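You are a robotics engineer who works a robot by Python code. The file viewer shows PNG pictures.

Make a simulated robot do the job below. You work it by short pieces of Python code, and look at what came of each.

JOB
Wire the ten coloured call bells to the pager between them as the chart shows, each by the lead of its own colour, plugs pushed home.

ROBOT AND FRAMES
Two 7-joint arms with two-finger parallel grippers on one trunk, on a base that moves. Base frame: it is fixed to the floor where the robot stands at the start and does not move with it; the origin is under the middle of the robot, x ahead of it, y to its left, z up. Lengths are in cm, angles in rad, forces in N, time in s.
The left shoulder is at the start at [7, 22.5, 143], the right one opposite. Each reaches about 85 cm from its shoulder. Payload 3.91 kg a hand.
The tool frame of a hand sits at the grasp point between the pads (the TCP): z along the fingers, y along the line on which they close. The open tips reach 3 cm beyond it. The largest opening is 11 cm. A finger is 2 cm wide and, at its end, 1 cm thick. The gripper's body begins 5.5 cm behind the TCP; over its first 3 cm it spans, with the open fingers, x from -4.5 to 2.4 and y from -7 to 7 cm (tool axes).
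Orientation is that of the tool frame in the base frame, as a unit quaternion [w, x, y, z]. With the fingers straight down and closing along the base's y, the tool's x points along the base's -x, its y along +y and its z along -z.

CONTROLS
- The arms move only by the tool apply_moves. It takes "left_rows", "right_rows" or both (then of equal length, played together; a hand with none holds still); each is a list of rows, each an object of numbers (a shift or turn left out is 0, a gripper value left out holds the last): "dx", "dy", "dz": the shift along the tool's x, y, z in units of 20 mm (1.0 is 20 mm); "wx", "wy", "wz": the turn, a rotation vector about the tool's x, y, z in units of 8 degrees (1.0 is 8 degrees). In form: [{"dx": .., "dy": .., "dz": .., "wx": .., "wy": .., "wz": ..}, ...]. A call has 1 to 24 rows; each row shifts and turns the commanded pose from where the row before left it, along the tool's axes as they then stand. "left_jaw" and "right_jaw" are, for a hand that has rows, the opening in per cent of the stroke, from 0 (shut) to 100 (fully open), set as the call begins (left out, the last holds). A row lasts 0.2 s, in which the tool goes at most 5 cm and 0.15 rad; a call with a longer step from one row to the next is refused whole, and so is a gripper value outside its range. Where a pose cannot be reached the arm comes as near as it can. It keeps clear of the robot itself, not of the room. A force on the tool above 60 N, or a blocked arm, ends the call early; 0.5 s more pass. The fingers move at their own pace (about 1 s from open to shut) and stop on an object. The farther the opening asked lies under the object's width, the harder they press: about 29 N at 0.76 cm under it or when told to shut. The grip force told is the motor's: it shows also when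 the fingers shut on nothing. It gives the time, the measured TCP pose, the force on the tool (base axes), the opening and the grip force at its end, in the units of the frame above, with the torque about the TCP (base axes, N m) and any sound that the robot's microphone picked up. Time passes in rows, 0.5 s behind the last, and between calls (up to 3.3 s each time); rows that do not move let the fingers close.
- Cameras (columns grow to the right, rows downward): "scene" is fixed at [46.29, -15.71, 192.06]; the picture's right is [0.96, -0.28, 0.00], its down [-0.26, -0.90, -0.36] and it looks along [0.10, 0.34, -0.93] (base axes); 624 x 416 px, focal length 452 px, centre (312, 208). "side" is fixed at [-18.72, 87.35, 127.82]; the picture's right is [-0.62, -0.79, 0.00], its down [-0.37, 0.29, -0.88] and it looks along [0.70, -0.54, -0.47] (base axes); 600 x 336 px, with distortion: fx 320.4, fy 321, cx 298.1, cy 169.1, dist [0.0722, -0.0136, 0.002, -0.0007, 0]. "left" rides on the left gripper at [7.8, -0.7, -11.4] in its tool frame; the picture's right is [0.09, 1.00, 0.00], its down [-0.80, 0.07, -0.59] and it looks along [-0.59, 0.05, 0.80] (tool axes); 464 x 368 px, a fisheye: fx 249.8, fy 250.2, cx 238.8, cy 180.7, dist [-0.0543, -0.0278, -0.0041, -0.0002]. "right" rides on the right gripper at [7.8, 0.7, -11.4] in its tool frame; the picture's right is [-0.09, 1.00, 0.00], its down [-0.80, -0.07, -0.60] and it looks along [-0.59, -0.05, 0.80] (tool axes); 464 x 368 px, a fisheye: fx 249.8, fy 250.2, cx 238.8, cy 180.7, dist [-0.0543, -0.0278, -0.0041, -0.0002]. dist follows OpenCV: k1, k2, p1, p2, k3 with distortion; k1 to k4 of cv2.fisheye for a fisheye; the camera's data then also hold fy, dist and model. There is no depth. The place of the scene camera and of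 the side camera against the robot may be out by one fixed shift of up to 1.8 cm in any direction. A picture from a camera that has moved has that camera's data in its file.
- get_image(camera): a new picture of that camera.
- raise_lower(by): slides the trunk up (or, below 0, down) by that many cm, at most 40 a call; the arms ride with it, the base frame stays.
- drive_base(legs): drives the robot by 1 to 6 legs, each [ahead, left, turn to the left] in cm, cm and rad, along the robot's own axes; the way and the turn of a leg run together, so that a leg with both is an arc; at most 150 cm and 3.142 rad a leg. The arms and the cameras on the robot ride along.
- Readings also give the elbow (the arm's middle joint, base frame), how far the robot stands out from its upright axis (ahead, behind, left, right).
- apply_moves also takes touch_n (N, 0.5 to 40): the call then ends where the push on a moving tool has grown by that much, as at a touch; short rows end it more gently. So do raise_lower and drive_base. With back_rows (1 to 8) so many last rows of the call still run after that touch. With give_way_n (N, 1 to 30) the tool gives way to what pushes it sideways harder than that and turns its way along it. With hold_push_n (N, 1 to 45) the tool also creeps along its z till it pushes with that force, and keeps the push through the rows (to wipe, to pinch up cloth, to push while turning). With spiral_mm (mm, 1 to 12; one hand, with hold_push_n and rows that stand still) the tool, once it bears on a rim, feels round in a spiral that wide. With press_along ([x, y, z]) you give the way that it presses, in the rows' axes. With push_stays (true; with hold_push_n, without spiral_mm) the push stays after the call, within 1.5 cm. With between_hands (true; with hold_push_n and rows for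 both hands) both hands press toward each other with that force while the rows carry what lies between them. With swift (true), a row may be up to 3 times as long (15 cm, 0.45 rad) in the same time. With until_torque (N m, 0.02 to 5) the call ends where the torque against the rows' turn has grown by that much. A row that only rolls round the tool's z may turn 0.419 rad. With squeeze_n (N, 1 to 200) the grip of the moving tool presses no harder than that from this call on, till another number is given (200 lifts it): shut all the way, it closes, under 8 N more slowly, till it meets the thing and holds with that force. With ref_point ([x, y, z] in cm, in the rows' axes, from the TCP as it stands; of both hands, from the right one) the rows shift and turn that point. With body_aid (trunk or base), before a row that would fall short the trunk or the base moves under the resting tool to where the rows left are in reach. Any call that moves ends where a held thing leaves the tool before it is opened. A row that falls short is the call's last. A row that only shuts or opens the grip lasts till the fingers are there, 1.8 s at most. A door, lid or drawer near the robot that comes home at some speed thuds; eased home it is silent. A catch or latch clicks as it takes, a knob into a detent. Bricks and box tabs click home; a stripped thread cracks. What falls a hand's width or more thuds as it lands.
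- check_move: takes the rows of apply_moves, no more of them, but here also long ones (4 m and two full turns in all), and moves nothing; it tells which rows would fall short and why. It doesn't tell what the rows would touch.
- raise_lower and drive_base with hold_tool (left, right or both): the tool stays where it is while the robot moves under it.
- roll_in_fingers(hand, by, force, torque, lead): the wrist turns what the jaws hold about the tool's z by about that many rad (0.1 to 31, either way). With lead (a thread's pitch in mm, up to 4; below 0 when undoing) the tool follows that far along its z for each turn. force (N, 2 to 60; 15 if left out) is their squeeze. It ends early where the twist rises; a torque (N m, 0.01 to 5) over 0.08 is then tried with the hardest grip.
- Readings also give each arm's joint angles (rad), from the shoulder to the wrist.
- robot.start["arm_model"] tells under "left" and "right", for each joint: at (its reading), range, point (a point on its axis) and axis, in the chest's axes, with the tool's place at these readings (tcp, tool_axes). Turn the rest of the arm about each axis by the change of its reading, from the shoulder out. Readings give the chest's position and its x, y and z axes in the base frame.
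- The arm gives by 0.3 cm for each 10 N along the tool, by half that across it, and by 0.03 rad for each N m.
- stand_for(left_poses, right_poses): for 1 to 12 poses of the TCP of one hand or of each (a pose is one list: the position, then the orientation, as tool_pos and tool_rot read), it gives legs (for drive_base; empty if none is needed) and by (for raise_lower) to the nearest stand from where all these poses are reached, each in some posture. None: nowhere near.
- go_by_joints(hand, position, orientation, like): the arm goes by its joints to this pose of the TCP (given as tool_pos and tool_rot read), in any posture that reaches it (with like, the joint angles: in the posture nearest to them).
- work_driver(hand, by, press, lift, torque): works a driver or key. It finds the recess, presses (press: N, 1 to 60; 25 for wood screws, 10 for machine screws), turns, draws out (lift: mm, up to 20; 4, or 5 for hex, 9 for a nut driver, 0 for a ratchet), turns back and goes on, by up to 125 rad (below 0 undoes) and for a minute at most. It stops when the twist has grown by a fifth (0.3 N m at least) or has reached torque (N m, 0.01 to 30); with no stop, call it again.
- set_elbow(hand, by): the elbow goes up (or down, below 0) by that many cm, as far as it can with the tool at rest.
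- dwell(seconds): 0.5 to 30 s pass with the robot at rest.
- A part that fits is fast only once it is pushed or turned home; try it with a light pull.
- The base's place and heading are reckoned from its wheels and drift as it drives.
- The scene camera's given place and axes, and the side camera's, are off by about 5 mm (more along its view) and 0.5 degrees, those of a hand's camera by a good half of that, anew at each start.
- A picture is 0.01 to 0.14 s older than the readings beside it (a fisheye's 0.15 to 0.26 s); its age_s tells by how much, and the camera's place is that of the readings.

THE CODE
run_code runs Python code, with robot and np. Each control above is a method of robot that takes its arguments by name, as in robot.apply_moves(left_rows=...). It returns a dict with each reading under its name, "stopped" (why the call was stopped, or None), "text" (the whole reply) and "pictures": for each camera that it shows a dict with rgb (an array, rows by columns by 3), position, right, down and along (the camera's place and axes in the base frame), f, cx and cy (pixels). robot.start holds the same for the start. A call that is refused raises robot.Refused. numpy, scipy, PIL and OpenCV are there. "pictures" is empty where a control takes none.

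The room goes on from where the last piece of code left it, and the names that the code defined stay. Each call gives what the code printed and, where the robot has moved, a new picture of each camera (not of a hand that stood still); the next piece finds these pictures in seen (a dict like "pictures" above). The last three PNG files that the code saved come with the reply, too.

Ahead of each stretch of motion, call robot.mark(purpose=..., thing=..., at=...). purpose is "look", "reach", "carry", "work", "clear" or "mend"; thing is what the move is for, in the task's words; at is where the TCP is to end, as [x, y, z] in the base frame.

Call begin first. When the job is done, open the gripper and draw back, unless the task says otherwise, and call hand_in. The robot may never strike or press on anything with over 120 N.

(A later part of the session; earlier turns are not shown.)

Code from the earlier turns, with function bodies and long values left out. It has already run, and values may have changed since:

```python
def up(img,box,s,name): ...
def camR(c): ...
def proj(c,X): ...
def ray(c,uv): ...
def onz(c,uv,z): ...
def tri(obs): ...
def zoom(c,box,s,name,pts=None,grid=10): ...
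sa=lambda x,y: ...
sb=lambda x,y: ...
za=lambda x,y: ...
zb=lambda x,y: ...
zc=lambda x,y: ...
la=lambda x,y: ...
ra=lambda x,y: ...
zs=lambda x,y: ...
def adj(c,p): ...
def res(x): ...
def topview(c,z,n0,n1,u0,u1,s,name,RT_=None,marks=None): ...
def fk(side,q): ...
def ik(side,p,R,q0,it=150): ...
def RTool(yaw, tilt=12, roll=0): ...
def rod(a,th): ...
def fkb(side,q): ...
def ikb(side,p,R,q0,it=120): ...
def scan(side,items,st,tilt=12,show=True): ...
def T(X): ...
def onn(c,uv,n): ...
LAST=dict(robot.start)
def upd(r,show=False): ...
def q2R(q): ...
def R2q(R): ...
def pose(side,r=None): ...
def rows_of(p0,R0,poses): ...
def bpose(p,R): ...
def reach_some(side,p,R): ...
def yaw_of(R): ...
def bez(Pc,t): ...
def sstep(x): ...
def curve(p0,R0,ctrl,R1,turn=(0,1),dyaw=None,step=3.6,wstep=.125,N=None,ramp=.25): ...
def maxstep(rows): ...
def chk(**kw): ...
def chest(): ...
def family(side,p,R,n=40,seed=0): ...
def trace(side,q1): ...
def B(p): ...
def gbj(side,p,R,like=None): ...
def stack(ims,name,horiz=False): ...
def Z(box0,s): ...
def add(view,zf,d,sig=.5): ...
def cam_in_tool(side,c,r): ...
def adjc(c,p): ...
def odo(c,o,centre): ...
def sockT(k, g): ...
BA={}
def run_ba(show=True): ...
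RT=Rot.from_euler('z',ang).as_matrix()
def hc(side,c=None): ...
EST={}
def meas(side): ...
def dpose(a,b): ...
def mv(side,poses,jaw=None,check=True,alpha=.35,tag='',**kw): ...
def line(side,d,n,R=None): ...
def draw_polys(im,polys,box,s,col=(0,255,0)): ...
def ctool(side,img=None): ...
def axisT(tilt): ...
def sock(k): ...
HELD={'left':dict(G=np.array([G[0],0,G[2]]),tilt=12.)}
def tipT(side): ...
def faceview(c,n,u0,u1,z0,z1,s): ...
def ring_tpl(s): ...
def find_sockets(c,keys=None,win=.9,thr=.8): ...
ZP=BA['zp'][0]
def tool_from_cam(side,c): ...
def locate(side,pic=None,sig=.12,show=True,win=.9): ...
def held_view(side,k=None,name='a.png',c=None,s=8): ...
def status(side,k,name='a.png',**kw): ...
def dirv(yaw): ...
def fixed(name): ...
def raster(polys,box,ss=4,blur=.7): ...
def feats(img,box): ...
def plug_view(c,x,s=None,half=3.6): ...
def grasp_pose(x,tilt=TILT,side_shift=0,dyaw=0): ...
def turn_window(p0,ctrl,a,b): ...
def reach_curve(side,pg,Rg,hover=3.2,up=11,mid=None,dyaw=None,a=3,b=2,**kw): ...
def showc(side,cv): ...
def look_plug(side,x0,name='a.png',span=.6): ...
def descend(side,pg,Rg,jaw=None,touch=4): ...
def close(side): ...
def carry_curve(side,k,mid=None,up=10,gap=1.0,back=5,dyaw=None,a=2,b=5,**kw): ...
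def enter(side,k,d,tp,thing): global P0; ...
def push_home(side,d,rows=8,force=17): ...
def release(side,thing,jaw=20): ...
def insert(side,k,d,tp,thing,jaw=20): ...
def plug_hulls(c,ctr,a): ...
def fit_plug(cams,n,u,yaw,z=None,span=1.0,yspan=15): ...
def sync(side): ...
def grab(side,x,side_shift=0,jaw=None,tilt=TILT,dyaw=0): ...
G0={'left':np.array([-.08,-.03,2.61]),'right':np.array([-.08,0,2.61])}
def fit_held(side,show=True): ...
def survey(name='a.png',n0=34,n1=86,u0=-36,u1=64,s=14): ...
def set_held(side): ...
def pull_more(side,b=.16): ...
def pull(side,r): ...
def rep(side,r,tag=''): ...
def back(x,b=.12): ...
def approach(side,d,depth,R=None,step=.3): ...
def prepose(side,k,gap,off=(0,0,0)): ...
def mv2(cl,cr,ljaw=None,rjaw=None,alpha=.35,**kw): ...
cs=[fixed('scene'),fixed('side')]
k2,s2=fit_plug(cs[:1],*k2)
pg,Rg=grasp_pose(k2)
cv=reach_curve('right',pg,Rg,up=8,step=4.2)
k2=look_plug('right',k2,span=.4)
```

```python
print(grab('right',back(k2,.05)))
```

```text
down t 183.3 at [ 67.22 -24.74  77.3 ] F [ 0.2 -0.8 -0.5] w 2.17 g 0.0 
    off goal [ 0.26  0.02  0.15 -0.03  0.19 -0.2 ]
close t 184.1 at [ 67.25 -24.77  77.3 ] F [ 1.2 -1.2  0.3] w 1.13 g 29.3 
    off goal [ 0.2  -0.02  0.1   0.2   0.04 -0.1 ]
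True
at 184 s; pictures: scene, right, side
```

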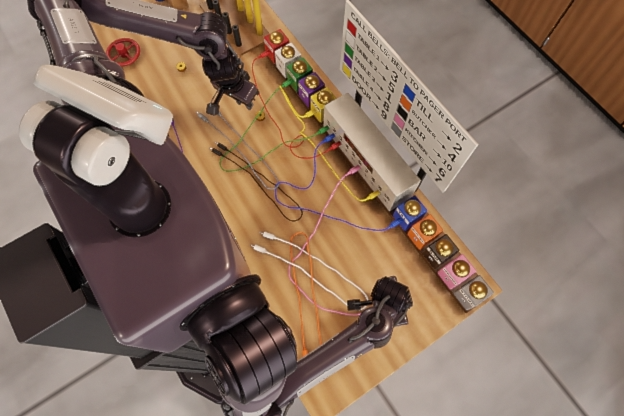

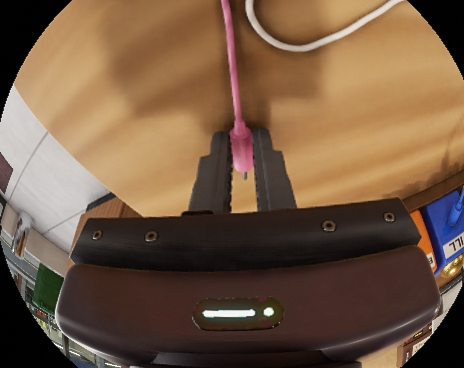

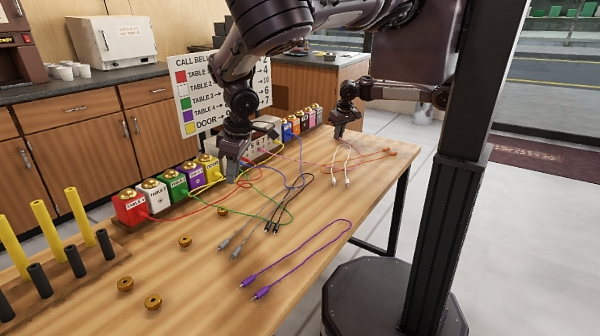

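```python
assert 1.0<LAST['right_width']<1.35
set_held('right')
p,R=EST['right']; pp,Rp=prepose('right','sP',1.0)
cv=curve(p,R,[p+[1,0,4.5],pp+[-4,0,.5],pp],Rp,turn=(.1,.8),step=2.2); showc('right',cv)
robot.mark(purpose='carry',thing='pink plug to the pink bell',at=B(pp))
r=mv('right',cv)
```

```text
held shift 0.06 score 0.016
8 [1.92 0.1 ] [[67.3, -24.8, 77.9, -22.0], [71.2, -26.0, 81.2, -9.0], [76.5, -27.1, 81.5, 0.0]]
 t 186.1 at [ 77.13 -27.22  81.44] F [0.4 0.1 0.2] w 1.13 g 29.3 q [0.059, 0.031, 0.302, 1.637, -0.775, -1.47, 0.478]
    off goal [-0.09 -0.12  0.04 -0.26 -0.15 -0.08]
at 186 s; pictures: scene, right, side
```

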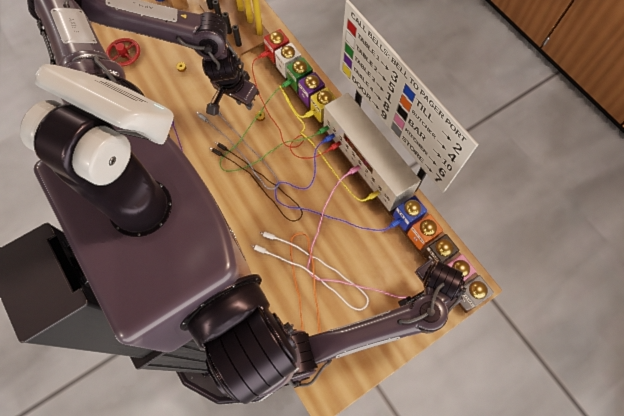

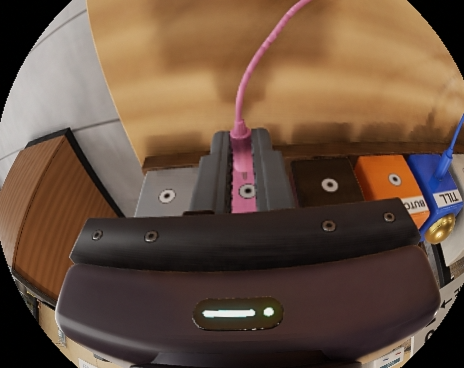

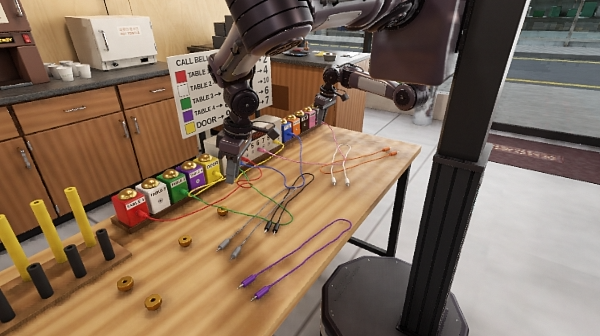

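```python
d,tp=status('right','sP')
```

```text
sockets ['sO', 'sK', 'sP', 'sE'] max px 0.08 fit-reading [-0.25  0.02 -0.11  0.01  0.03  0.  ] fit-EST [-0.26 -0.06 -0.02 -0.28  0.01 -0.08]
socket-tip [ 1.29  0.12 -0.08] pin dir [ 1. -0.  0.]
at 186 s; pictures: a.png
```

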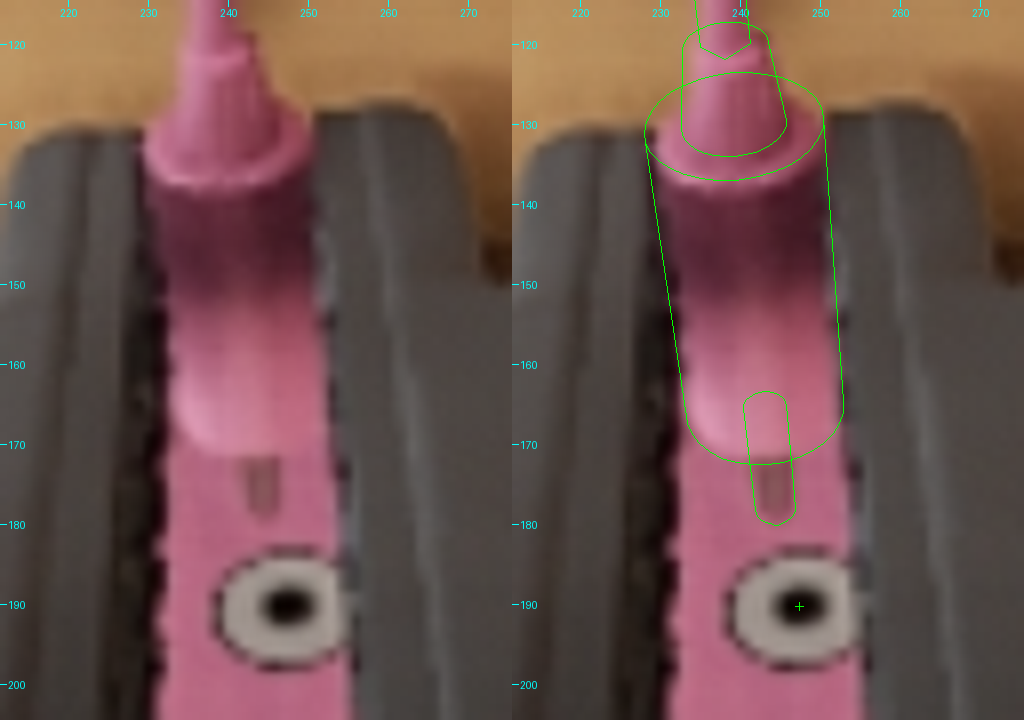

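```python
print(insert('right','sP',d+[-.05,0,.15],tp,'pink plug in the pink bell'))
```

```text
STOPPED: stopped in row 8 (right hand): the force on the tool changed by as much as was asked; the commanded pose now lies on the row's line, as far along as the tool got
enter t 188.5 at [ 79.03 -26.94  81.59] F [-2.1  0.3  0. ] w 1.13 g 28.9 
    off goal [-0.3   0.09  0.1   0.06 -0.03  0.11]
    depth 0.6
push t 190.3 at [ 79.59 -27.07  81.55] F [-16.6   1.9   3.9] w 1.13 g 28.9 
    >> heard: snap
    off goal [ 0.56 -0.14 -0.04 -0.02  0.59 -0.02]
    depth 1.15
pull t 191.2 at [ 79.54 -27.06  81.5 ] F [ 4.  -0.  -0.1] w 1.13 g 28.9 
    off goal [ 0.85  0.01 -0.05  0.11 -0.84 -0.08]
    pull 0.9 [ 3.18 -0.05  0.34] moved -0.05
open t 192.6 at [ 79.44 -27.11  81.63] F [-0.4  0.1  0.3] w 2.12 g 0.0 
    off goal [-0.1  -0.04  0.13 -0.11  0.02 -0.01]
True
at 193 s; pictures: scene, right, side
```

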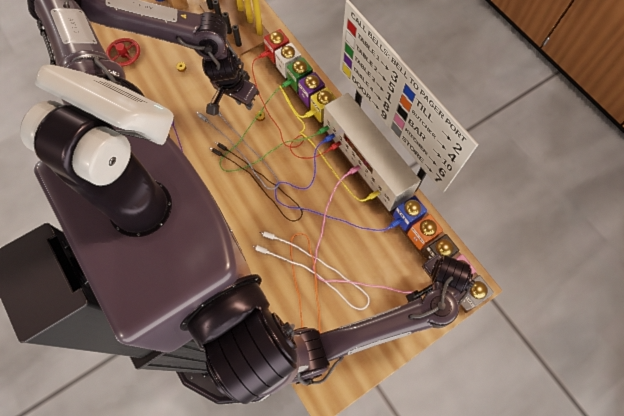

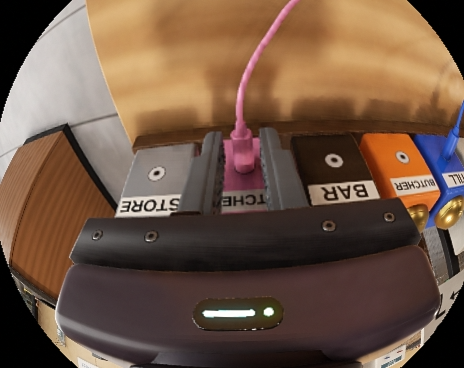

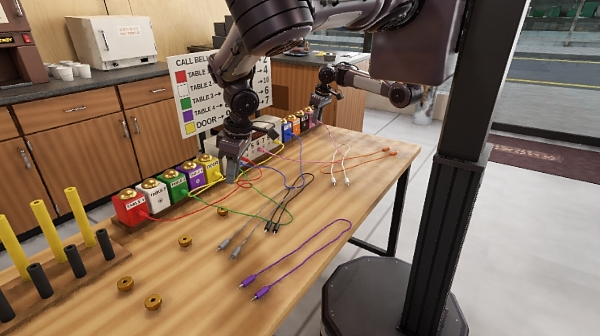

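```python
cs=[fixed('scene'),fixed('side')]
stack([topview(cs[0],ZP-.3,40,74,-30,30,24,None),topview(cs[1],ZP-.3,36,70,-30,30,24,None)],'a.png')
```

```text
at 193 s; pictures: a.png
```

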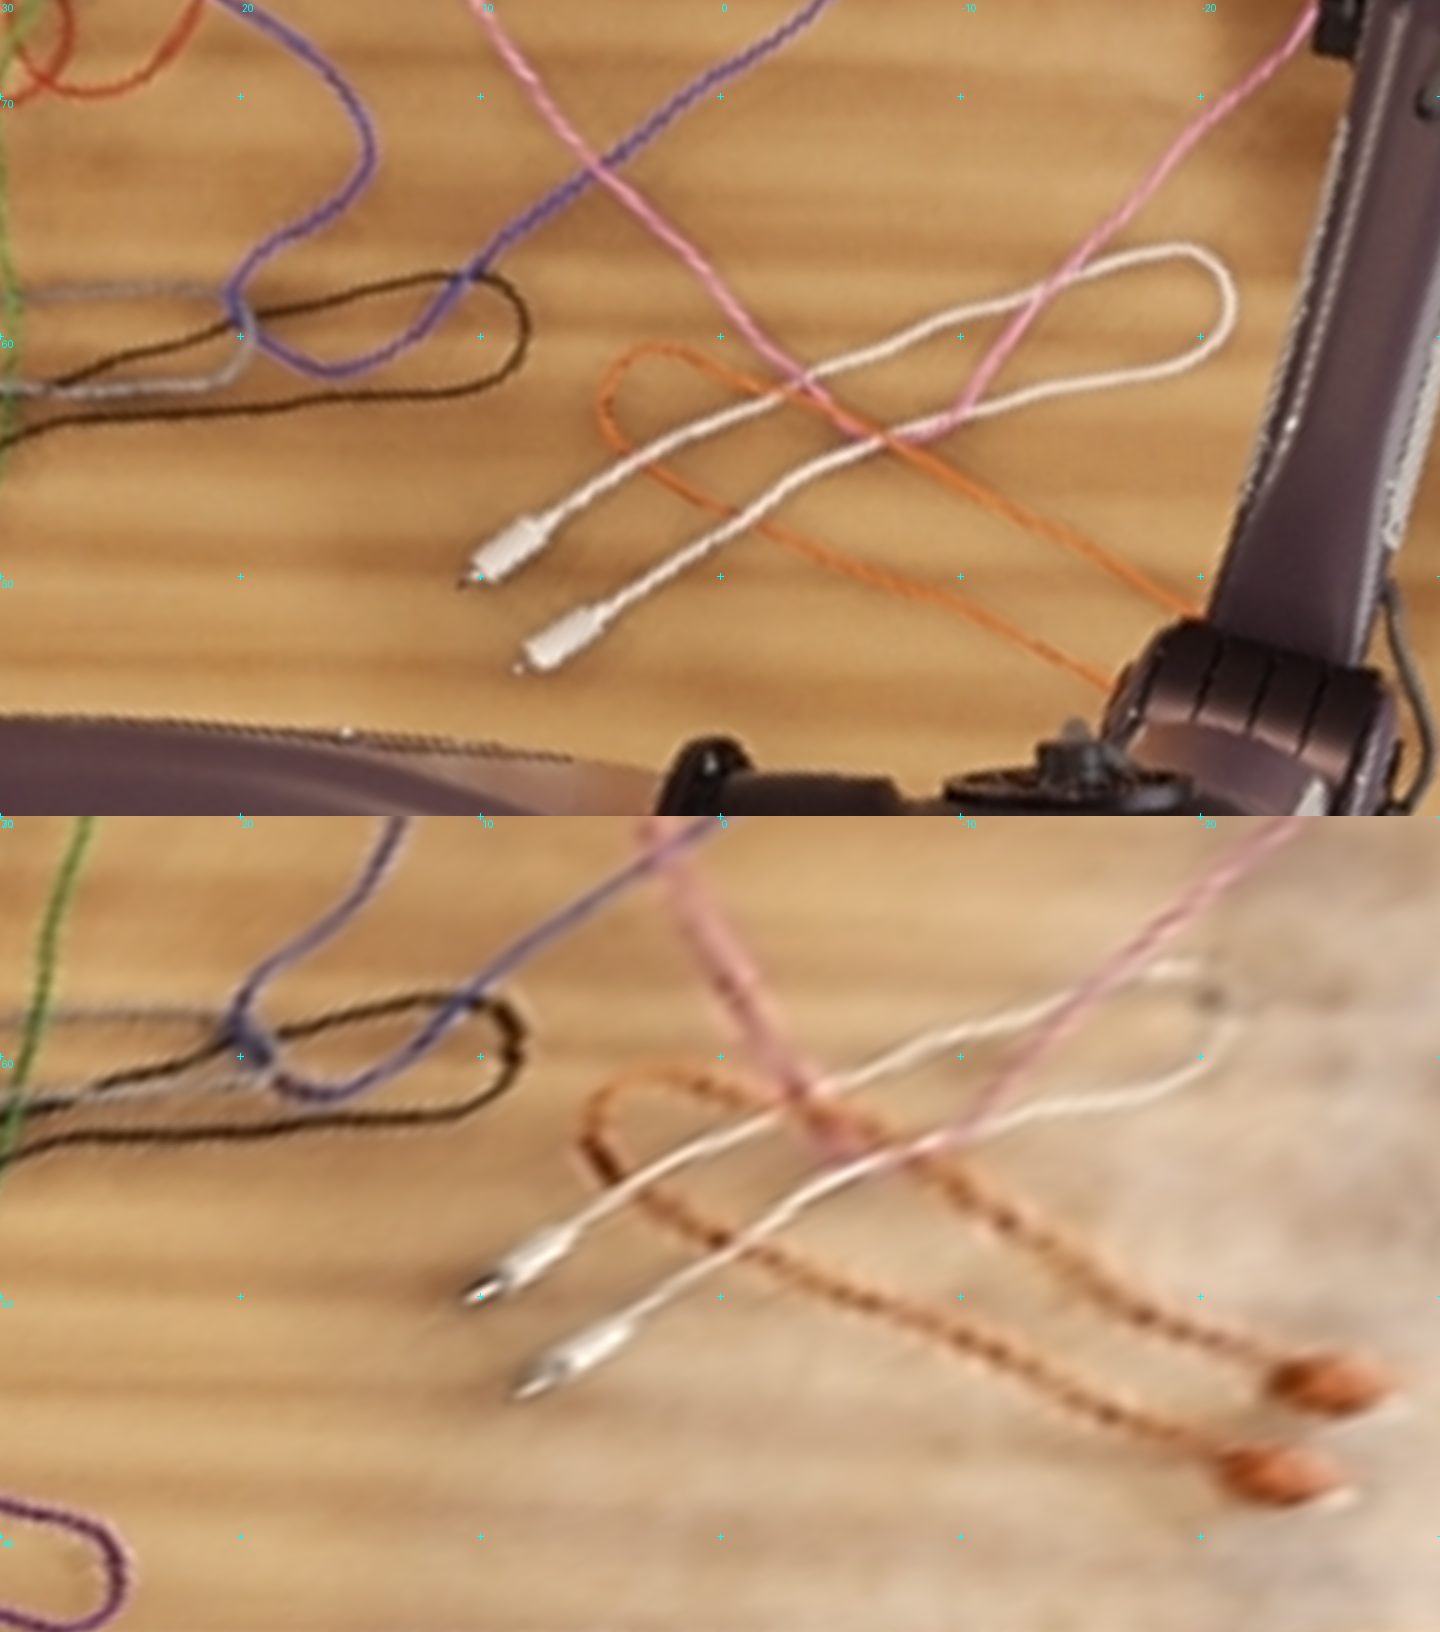

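```python
o1,s1=fit_plug(cs[1:],45.6,-24.8,-118); o2,s2=fit_plug(cs[1:],41.6,-23.1,-115); print(o1,s1,o2,s2)
o1=np.array([45.55,-24.9,-117.]); 
pg,Rg=grasp_pose(o1); cv=reach_curve('right',pg,Rg,up=7,step=4.2); showc('right',cv)
chk(right_rows=rows_of(*EST['right'],cv+[(pg,Rg)]))
HELD['right']=dict(G=G0['right'].copy(),tilt=12.)
pp,Rp=prepose('right','p4',1.0)
chk(right_rows=rows_of(*EST['right'],cv[2::3]+[(pg,Rg),(pg+[2,2,6],Rg),(np.array([53,-12,87]),RTool(-80)),(np.array([62,2,87]),RTool(-40)),(pp+[-5,0,4],Rp),(pp,Rp),(pp+[3.4,0,0],Rp),(pp+[2,0,6],Rp)]))
f=family('right',pg+[0,0,3],Rg)
```

```text
[  46.03  -24.56 -114.02] 0.11 [  42.34  -22.3  -117.46] 0.08
24 [1.93 0.11] [[79.2, -27.1, 82.4, 0.0], [75.8, -26.9, 85.6, -7.0], [70.3, -26.4, 86.6, -25.0], [65.4, -26.0, 86.6, -45.0], [60.9, -25.6, 86.4, -64.0], [56.3, -25.2, 85.7, -84.0], [51.1, -24.8, 84.5, -103.0], [46.7, -24.4, 82.2, -117.0]]
Traceback (most recent call last):
  File "code115", line 5, in <module>
    chk(right_rows=rows_of(*EST['right'],cv+[(pg,Rg)]))
    ~~~^^^^^^^^^^^^^^^^^^^^^^^^^^^^^^^^^^^^^^^^^^^^^^^^
  File "code14", line 29, in chk
    t=robot.check_move(**kw)['text']; print('check:',t[:600]); return 'fall short' not in t
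      ~~~~~~~~~~~~~~~~^^^^^^
Refused: the rows must be a list of 1 to 24 entries
at 193 s; pictures: none, as the robot has not moved
```

```python
chk(right_rows=rows_of(*EST['right'],cv[1::2]+[(pg,Rg)]))
HELD['right']=dict(G=G0['right'].copy(),tilt=12.)
pp,Rp=prepose('right','p4',1.0)
tail=[(pg,Rg),(pg+[2,2,6],Rg),(np.array([53,-12,87]),RTool(-80)),(np.array([62,2,87]),RTool(-40)),(pp+[-5,0,4],Rp),(pp,Rp),(pp+[3.4,0,0],Rp),(pp+[2,0,6],Rp)]
chk(right_rows=rows_of(*EST['right'],cv[2::3]+tail))
f=family('right',pg+[0,0,3],Rg)
```

```text
check: every row is in reach
check: right hand would fall short: row 13, 14, 15, 16 (row 13: the arm would meet the robot's body; short by 4.3 cm and 0.175 rad; another posture of the arm reaches the last pose; with body_aid the robot looks for a place from which the rows are in reach)
[ 1.09  1.06 -2.08  2.24 -1.16 -0.73 -1.52] 0.28 [ 49.07 -45.87 119.12]
[-0.75  0.54 -0.43  2.25  0.99 -1.54  1.72] 0.26 [ 18.86 -35.29 107.04]
[-0.8   0.5  -0.35  2.27  0.77 -1.52  1.86] 0.25 [ 17.33 -34.28 107.64]
[ 0.89  1.11 -1.85  2.23 -1.23 -0.77 -1.56] 0.23 [ 46.57 -46.53 117.52]
[-0.88  0.42 -0.19  2.29  0.34 -1.5   2.14] 0.23 [ 15.23 -32.31 108.39]
[-0.89  0.28  0.02  2.29 -0.34 -1.5   2.58] 0.22 [ 14.02 -28.77 107.84]
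[-0.9   0.32 -0.05  2.29 -0.12 -1.5   2.43] 0.22 [ 14.13 -29.99 108.28]
at 193 s; pictures: scene, side
```

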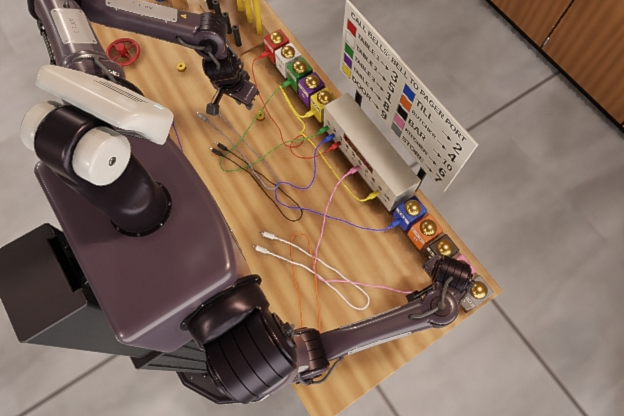

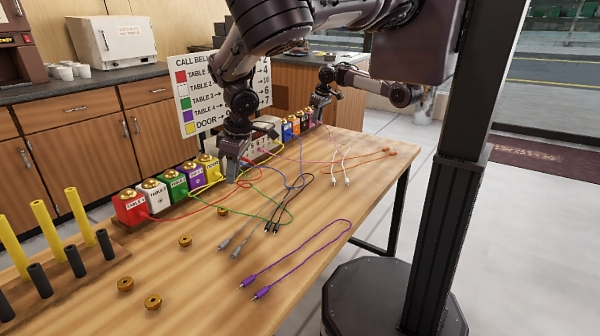

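```python
rem={'left':[('W1',50.8,9,76.9,125),('W2',47,6.6,76.9,122),('p5',80.6,13.3,81.4,0),('sW',80.6,50.7,81.4,0),('pur1',45.8,55.9,76.9,80),('pur2',41.5,56.6,76.9,80),('p8',80.6,4.3,81.4,0),('gU',58,22,76.9,90),('blk',54,39,76.9,108)],
'right':[('O1',45.6,-24.4,76.9,-117),('O2',41.8,-22.6,76.9,-117),('p4',80.6,16.3,81.4,0),('blk1',54,39,76.9,108),('blk2',52,38.5,76.9,108),('sE',80.6,-33.4,81.4,0),('gU',58,22,76.9,90),('W1',50.8,9,76.9,125)]}
for bu in(2.1,8,12,16,20,24):
    off=np.array([0,2.1-bu,0]); s=''
    for side in rem:
        for nm,n,u,z,yaw in rem[side]:
            s+=' '+nm+':'+''.join(reach_some(side,np.array([n,u,z+dz])+off,RTool(yaw)) for dz in(0,7))
        s+=' |'
    print(bu,s)
```

```text
2.1  W1:yy W2:yy p5:YY sW:YY pur1:YY pur2:YY p8:YY gU:yy blk:yy | O1:YY O2:YY p4:-Y blk1:-- blk2:-- sE:YY gU:YY W1:YY |
8  W1:yy W2:yy p5:YY sW:YY pur1:YY pur2:YY p8:YY gU:yy blk:yy | O1:YY O2:YY p4:YY blk1:-- blk2:-- sE:YY gU:YY W1:YY |
12  W1:yy W2:yy p5:YY sW:YY pur1:YY pur2:YY p8:YY gU:yy blk:yy | O1:YY O2:YY p4:YY blk1:-- blk2:-- sE:YY gU:YY W1:YY |
16  W1:yy W2:yy p5:YY sW:YY pur1:YY pur2:YY p8:YY gU:yy blk:yy | O1:YY O2:YY p4:YY blk1:-- blk2:-- sE:YY gU:YY W1:YY |
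20  W1:yy W2:-y p5:YY sW:YY pur1:YY pur2:YY p8:-- gU:yy blk:yy | O1:YY O2:YY p4:YY blk1:YY blk2:YY sE:YY gU:YY W1:YY |
24  W1:-- W2:-- p5:YY sW:YY pur1:Yy pur2:Y- p8:-- gU:yy blk:yy | O1:YY O2:YY p4:YY blk1:YY blk2:YY sE:YY gU:YY W1:YY |
at 193 s; pictures: scene, side
```

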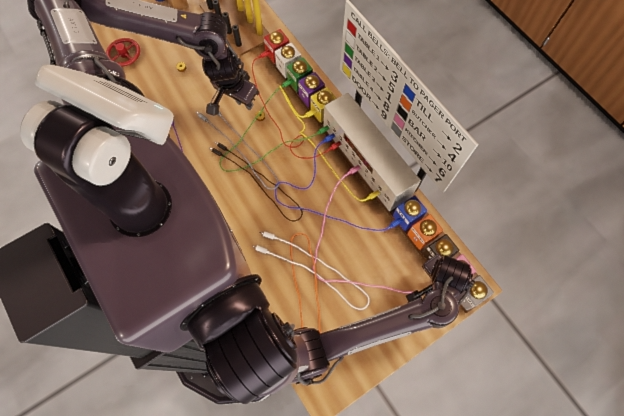

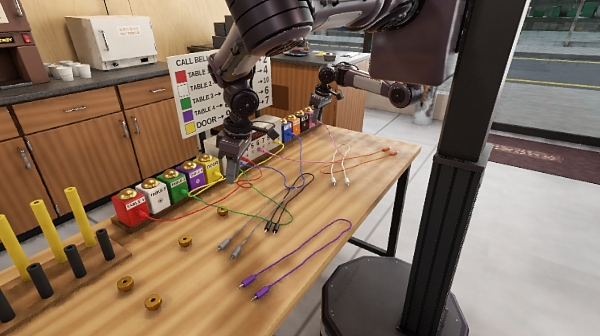

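```python
key={'left':[r_ for r_ in rem['left'] if r_[0] in('W1','W2','p8','pur2')],'right':[r_ for r_ in rem['right'] if r_[0] in('blk1','blk2','sE','O2')]}
for bn,bz in((28.4,0),(28.4,-4),(31.5,0),(25,0),(25,-5)):
  for bu in(17,18,19):
    off=np.array([28.4-bn,2.1-bu,-bz]); s=''
    for side in key:
        for nm,n,u,z,yaw in key[side]:
            s+=' '+nm+':'+''.join(reach_some(side,np.array([n,u,z+dz])+off,RTool(yaw)) for dz in(0,6))
        s+=' |'
    print(bn,bz,bu,s)
```

```text
28.4 0 17  W1:yy W2:yy pur2:YY p8:YY | O2:YY blk1:-- blk2:-Y sE:YY |
28.4 0 18  W1:yy W2:yy pur2:YY p8:-Y | O2:YY blk1:-Y blk2:YY sE:YY |
28.4 0 19  W1:yy W2:yy pur2:YY p8:-- | O2:YY blk1:YY blk2:YY sE:YY |
28.4 -4 17  W1:yy W2:y- pur2:YY p8:YY | O2:yY blk1:-Y blk2:-Y sE:YY |
28.4 -4 18  W1:yy W2:y- pur2:YY p8:YY | O2:yY blk1:YY blk2:YY sE:YY |
28.4 -4 19  W1:yy W2:y- pur2:YY p8:-Y | O2:YY blk1:YY blk2:YY sE:YY |
31.5 0 17  W1:yy W2:yy pur2:YY p8:YY | O2:Yy blk1:-- blk2:-- sE:YY |
31.5 0 18  W1:yy W2:yy pur2:YY p8:YY | O2:Y- blk1:-Y blk2:-Y sE:YY |
31.5 0 19  W1:yy W2:yy pur2:YY p8:-Y | O2:YY blk1:YY blk2:YY sE:YY |
25 0 17  W1:yy W2:yy pur2:YY p8:-- | O2:YY blk1:-- blk2:-Y sE:YY |
25 0 18  W1:yy W2:yy pur2:YY p8:-- | O2:YY blk1:-Y blk2:YY sE:YY |
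25 0 19  W1:yy W2:-y pur2:YY p8:-- | O2:YY blk1:YY blk2:YY sE:YY |
25 -5 17  W1:yy W2:yy pur2:YY p8:-Y | O2:YY blk1:-Y blk2:YY sE:YY |
25 -5 18  W1:yy W2:y- pur2:YY p8:-- | O2:YY blk1:YY blk2:YY sE:YY |
25 -5 19  W1:yy W2:y- pur2:Yy p8:-- | O2:YY blk1:YY blk2:YY sE:YY |
at 193 s; pictures: scene, side
```

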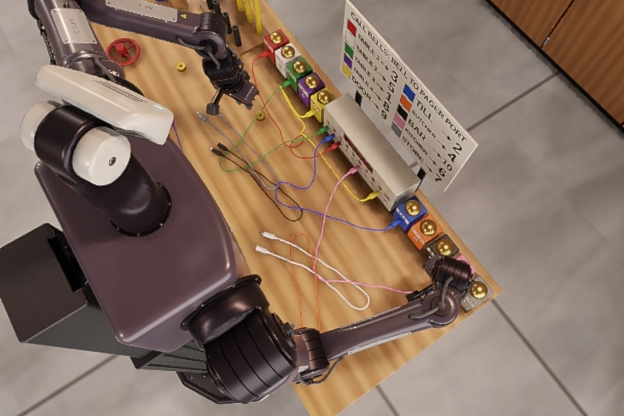

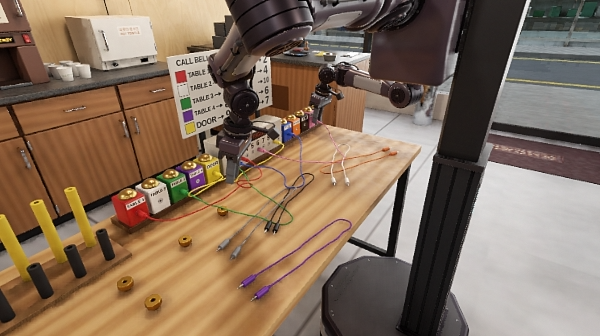

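```python
o1=np.array([45.7,-24.8,-116.])
pg,Rg=grasp_pose(o1); SH=7.0
cv=reach_curve('right',pg+[0,-SH,0],Rg,hover=3.6,up=7,step=4.2); showc('right',cv)
robot.mark(purpose='reach',thing='orange lead, first plug',at=B(pg))
r=mv('right',cv)
r=upd(robot.drive_base(legs=[[0,SH,0]]))
for s in('left','right'): EST[s]=meas(s); rep(s,r)
print(r['robot x, y, heading'],T(r['robot x, y, heading'][:2]+[0]))
```

```text
24 [1.93 0.11] [[79.2, -27.1, 82.4, 0.0], [75.8, -27.4, 85.6, -7.0], [70.4, -28.1, 86.6, -25.0], [65.5, -28.7, 86.8, -44.0], [61.0, -29.3, 86.6, -64.0], [56.4, -29.9, 86.0, -83.0], [51.3, -30.5, 84.8, -102.0], [46.9, -31.1, 82.6, -116.0]]
 t 197.9 at [ 45.74 -31.04  80.64] F [ 0.7 -0.1  0.3] w 2.12 g 0.1 q [-0.901, -0.002, 0.29, 2.286, -0.215, -1.463, 2.047]
    off goal [-0.24  0.2  -0.11 -0.04  0.22  0.  ]
 t 199.4 at [63.86 47.49 88.98] F [-0.4 -0.1 -0.7] w 2.18 g 0.2 q [0.976, 1.541, -1.442, 2.115, -1.037, -0.417, 2.484]
 t 199.4 at [ 45.75 -23.93  80.79] F [-0.1  0.6 -0.6] w 2.12 g 0.2 q [-0.902, -0.003, 0.29, 2.29, -0.215, -1.464, 2.046]
[24.32, 17.53, 0.31] [28.51  9.28  0.  ]
at 199 s; pictures: scene, right, left, side
```

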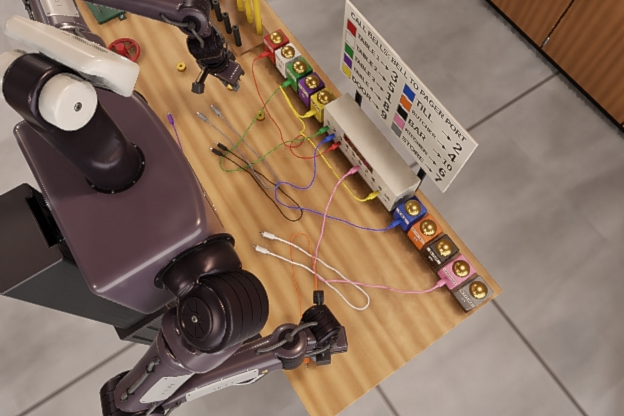

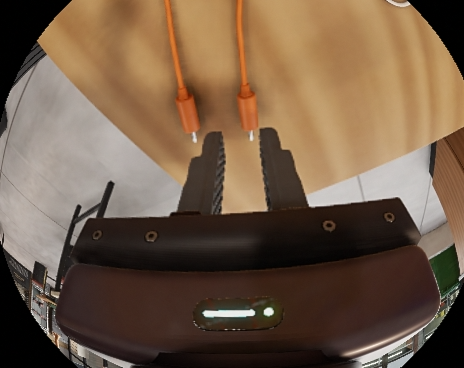

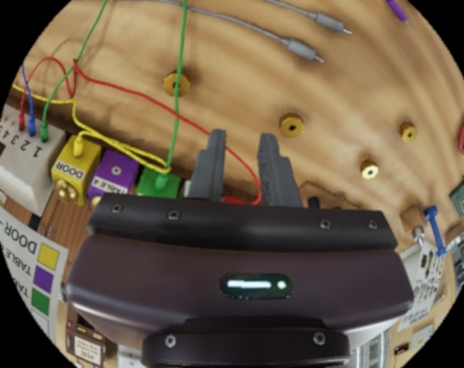

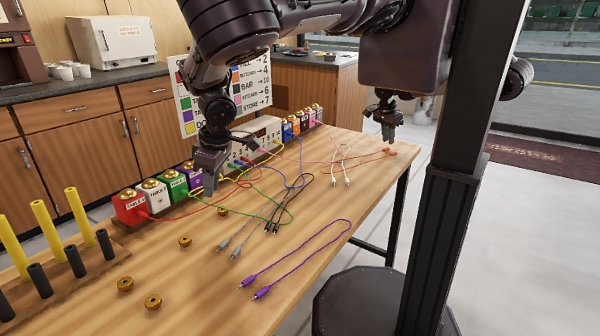

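```python
o1=look_plug('right',o1,span=.8)
tp,c,fs=locate('left',sig=.4,win=1.2)
```

```text
plug [  46.1   -24.53 -114.33] 0.12 change [0.4  0.27 1.67] cam-EST [ 0.04  0.02  0.09 -0.09 -0.02 -0.17]
sockets ['sU'] max px 0.02 fit-reading [ 0.06 -0.34  0.1  -0.01 -0.   -0.01] fit-EST [ 0.13 -0.47 -0.08  0.09 -0.01 -0.06]
at 199 s; pictures: a.png
```

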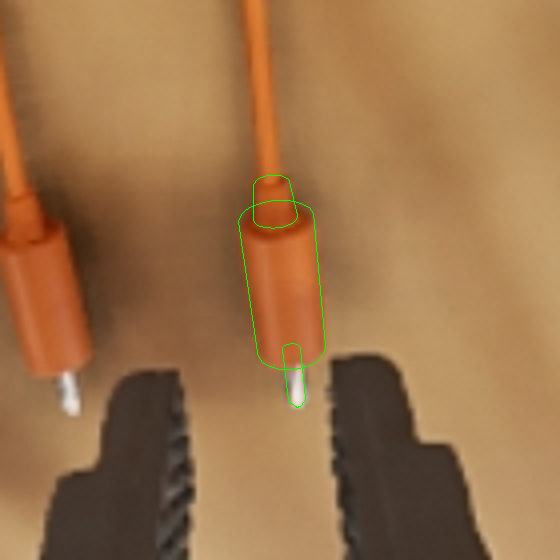

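```python
OFF=np.zeros(3)
def pose(side,r=None):
    r=r or LAST
    return RT.T@np.array(r[side+'_tool_pos'])+OFF, RT.T@q2R(r[side+'_tool_rot'])
def hc(side,c=None):
    c=adjc(c or seen[side],np.array(BA['c'+side[0].upper()])); c['position']=c['position']+RT@OFF; return c
def B(p): return [float(a) for a in RT@(np.array(p,float)-OFF)]
def shift_off(dv):
    global OFF
    OFF=OFF+np.array(dv,float)
    for s in EST: EST[s]=(EST[s][0]+dv,EST[s][1])
shift_off([.03,-.28,0]); o1=o1+[.03,-.28,0]
print(grab('right',back(o1,.05)))
```

```text
down t 201.8 at [ 46.29 -24.2   77.13] F [0.3 0.3 0.3] w 2.12 g 0.0 
    off goal [-0.12 -0.   -0.02 -0.09  0.09  0.06]
close t 202.6 at [ 46.4  -24.27  77.08] F [-0.3 -0.2  2.7] w 1.18 g 29.5 
    off goal [ 0.03 -0.08 -0.06 -0.16  0.01  0.05]
True
at 203 s; pictures: scene, right, side
```

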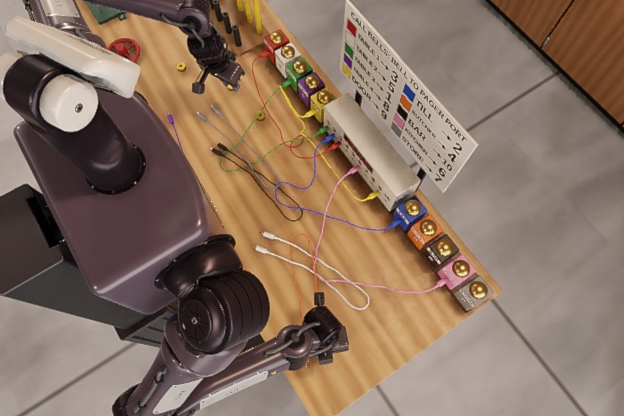

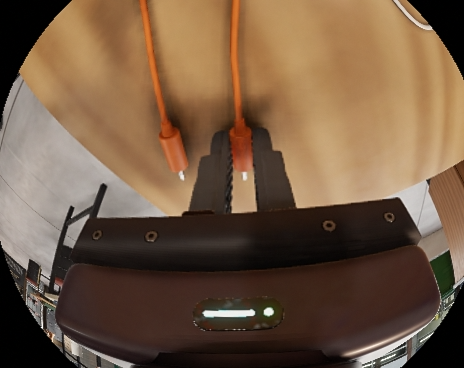

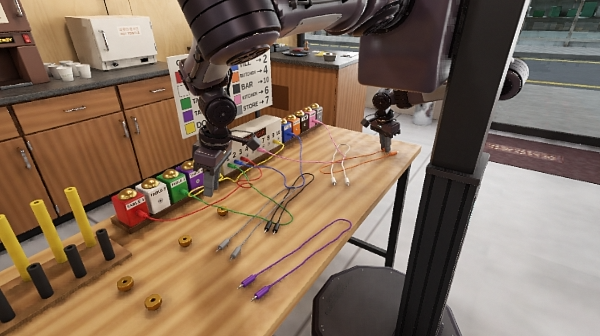

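```python
assert 1.0<LAST['right_width']<1.35
set_held('right')
cv=carry_curve('right','p4',mid=[[52,-15,91],[66,4,90]],up=12,back=4,step=4.2,b=9); showc('right',cv)
pp,Rp=cv[-1]
chk(right_rows=rows_of(*EST['right'],cv[1::2]+[(pp,Rp),(pp+[3.4,0,0],Rp),(pp+[2,0,6],Rp)]))
```

```text
held shift 0.0 score 0.032
24 [3.76 0.12] [[46.4, -24.2, 78.0, -114.0], [47.7, -22.1, 84.0, -105.0], [51.9, -15.8, 87.6, -85.0], [55.9, -9.7, 88.5, -65.0], [59.8, -3.8, 88.5, -44.0], [64.0, 2.4, 87.7, -24.0], [69.3, 9.9, 85.7, -4.0], [75.2, 15.9, 82.3, 0.0]]
check: right hand would fall short: row 15 (row 15: the arm would meet the robot's body; short by 1.5 cm and 0.0 rad; another posture of the arm reaches the last pose; with body_aid the robot looks for a place from which the rows are in reach)
at 203 s; pictures: scene, side
```

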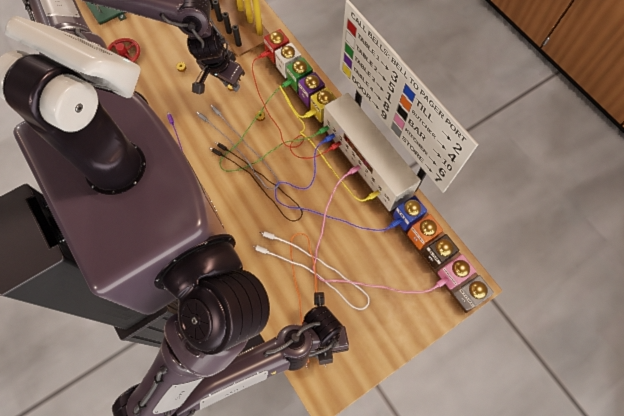

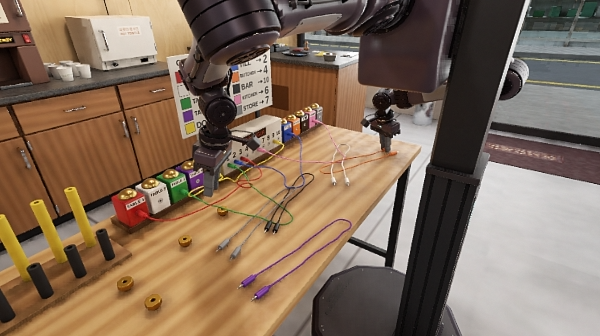

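```python
robot.mark(purpose='carry',thing='orange plug to pager port 4',at=B(cv[-1][0]))
r=mv('right',cv)
```

```text
t 208.3 at [77.36 16.23 81.4 ] F [ 0.5  0.2 -0.2] w 1.18 g 28.8 q [0.435, -0.094, -0.721, 1.237, -0.628, -1.438, 1.349]
    off goal [ 0.07 -0.09 -0.    0.09 -0.09 -0.04]
at 208 s; pictures: scene, right, side
```

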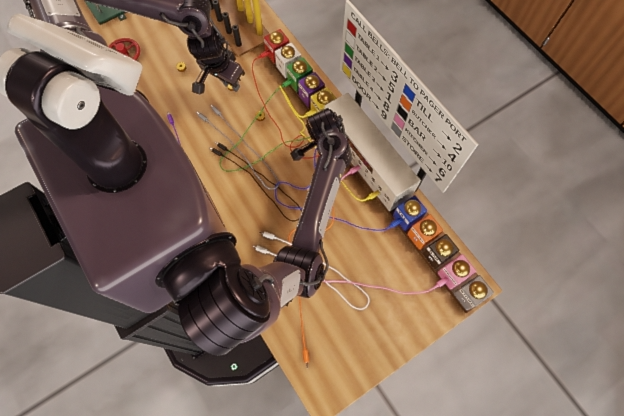

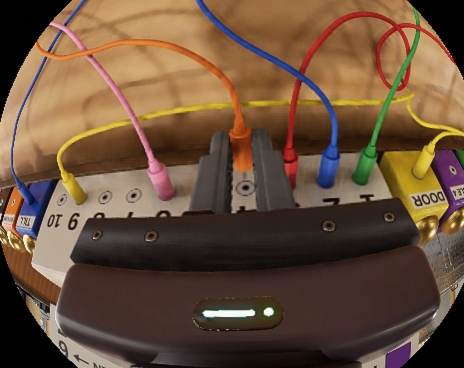

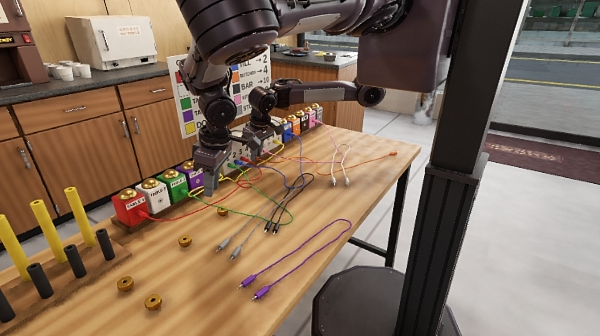

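```python
d,tp=status('right','p4',sig=.2)
```

```text
sockets ['sU', 'p4', 'p7', 'p8', 'p10'] max px 0.05 fit-reading [-0.03  0.06 -0.07 -0.01  0.01  0.02] fit-EST [-0.    0.06 -0.01  0.02 -0.01 -0.15]
socket-tip [ 0.98 -0.02 -0.07] pin dir [ 1. -0.  0.]
at 208 s; pictures: a.png
```

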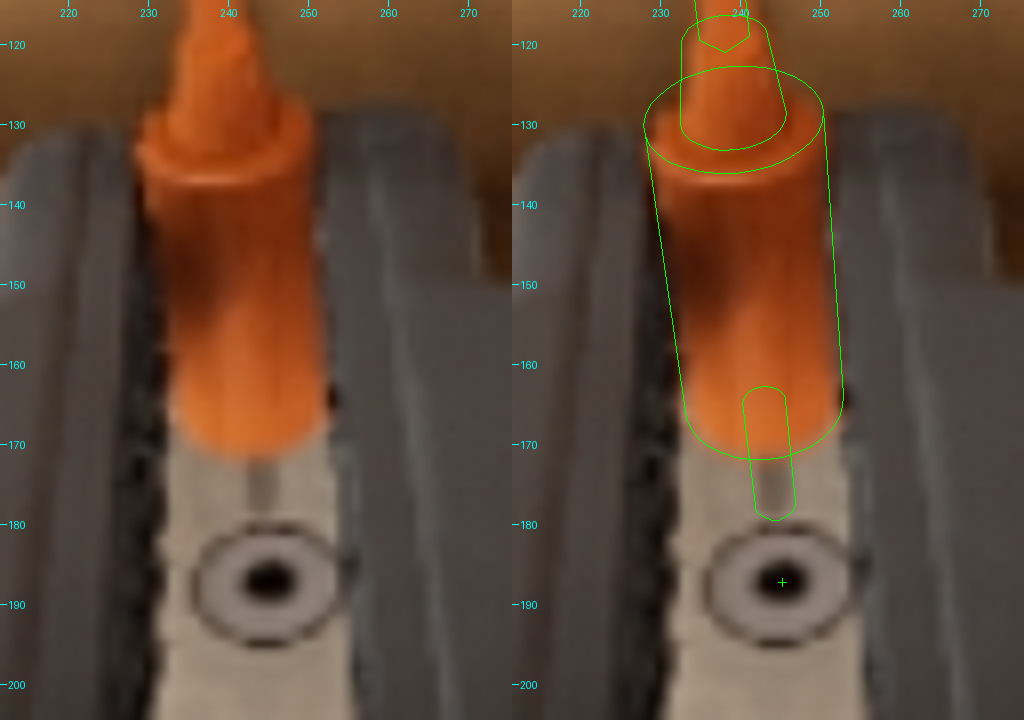

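```python
print(insert('right','p4',d+[0,0,.06],tp,'orange plug in pager port 4'))
```

```text
enter t 210.1 at [79.03 16.34 81.4 ] F [-3.4  2.6 -3.4] w 1.18 g 28.8 
    off goal [-0.16  0.07  0.    0.13  0.39 -0.02]
    depth 0.74
push t 212.0 at [79.7  16.17 81.48] F [-14.4  -0.2   2.5] w 1.18 g 29.5 
    >> heard: snap
    off goal [ 0.57 -0.12  0.08 -0.13  0.52  0.19]
    depth 1.41
pull t 212.9 at [79.67 16.17 81.45] F [ 5.   1.8 -4.1] w 1.18 g 29.2 
    off goal [ 0.82 -0.   -0.03  0.27 -0.62 -0.2 ]
    pull 0.86 [ 3.85  1.99 -3.61] moved -0.03
open t 214.8 at [79.65 16.08 81.48] F [ 0.1 -1.   0.6] w 2.19 g 0.0 
    off goal [-0.02 -0.09  0.03  0.43 -0.31 -0.05]
True
at 215 s; pictures: scene, right, side
```

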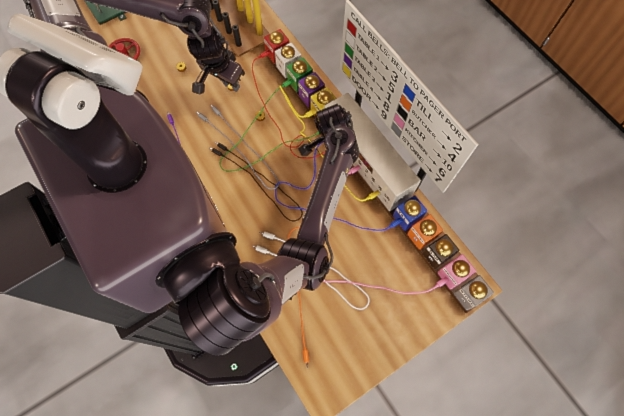

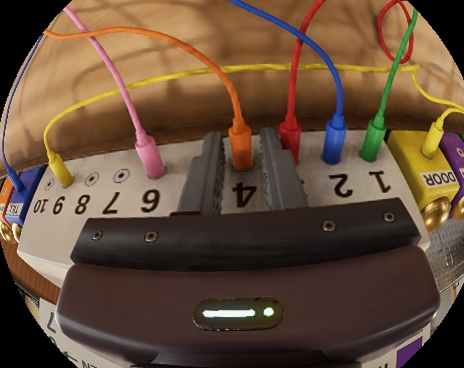

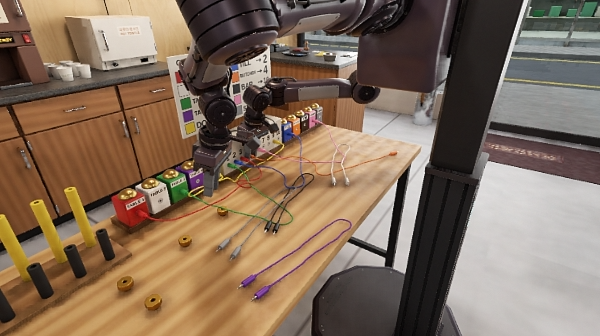

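```python
cs=[fixed('scene'),fixed('side')]
w1,s1=fit_plug(cs,51.2,8.8,125); w2,s2=fit_plug(cs,47.3,6.4,123); print(w1,s1,w2,s2)
stack([topview(cs[0],ZP-.3,44,80,-30,30,22,None),topview(cs[1],ZP-.3,40,76,-30,30,22,None)],'a.png')
pg,Rg=grasp_pose(w1); p,R=EST['right']
ctrl=[p+[-.5,0,4],p+[-7,0,6],pg+[4,0,9],pg+[0,0,3.2]]
cv=curve(p,R,ctrl,Rg,turn=(.12,.95),wstep=.135); showc('right',cv)
HELD['right']=dict(G=G0['right'].copy(),tilt=12.); pp,Rp=prepose('right','p5',1.0)
chk(right_rows=rows_of(*EST['right'],cv[1::2]+[(pg,Rg),(pg+[2,0,7],Rg),(np.array([60,10,86]),RTool(70)),(pp+[-5,0,4],Rp),(pp,Rp),(pp+[3.4,0,0],Rp)]))
```

```text
[ 51.06   8.64 126.2 ] 0.06 [ 47.45   6.36 123.64] 0.07
24 [1.78 0.12] [[79.5, 16.1, 82.1, 0.0], [76.0, 15.5, 84.9, 5.0], [71.3, 14.3, 85.7, 25.0], [67.4, 13.1, 85.8, 46.0], [63.8, 11.9, 85.5, 68.0], [60.2, 10.6, 84.8, 89.0], [56.1, 9.3, 83.6, 111.0], [52.7, 8.3, 81.7, 126.0]]
check: every row is in reach
at 215 s; pictures: scene, side, a.png
```

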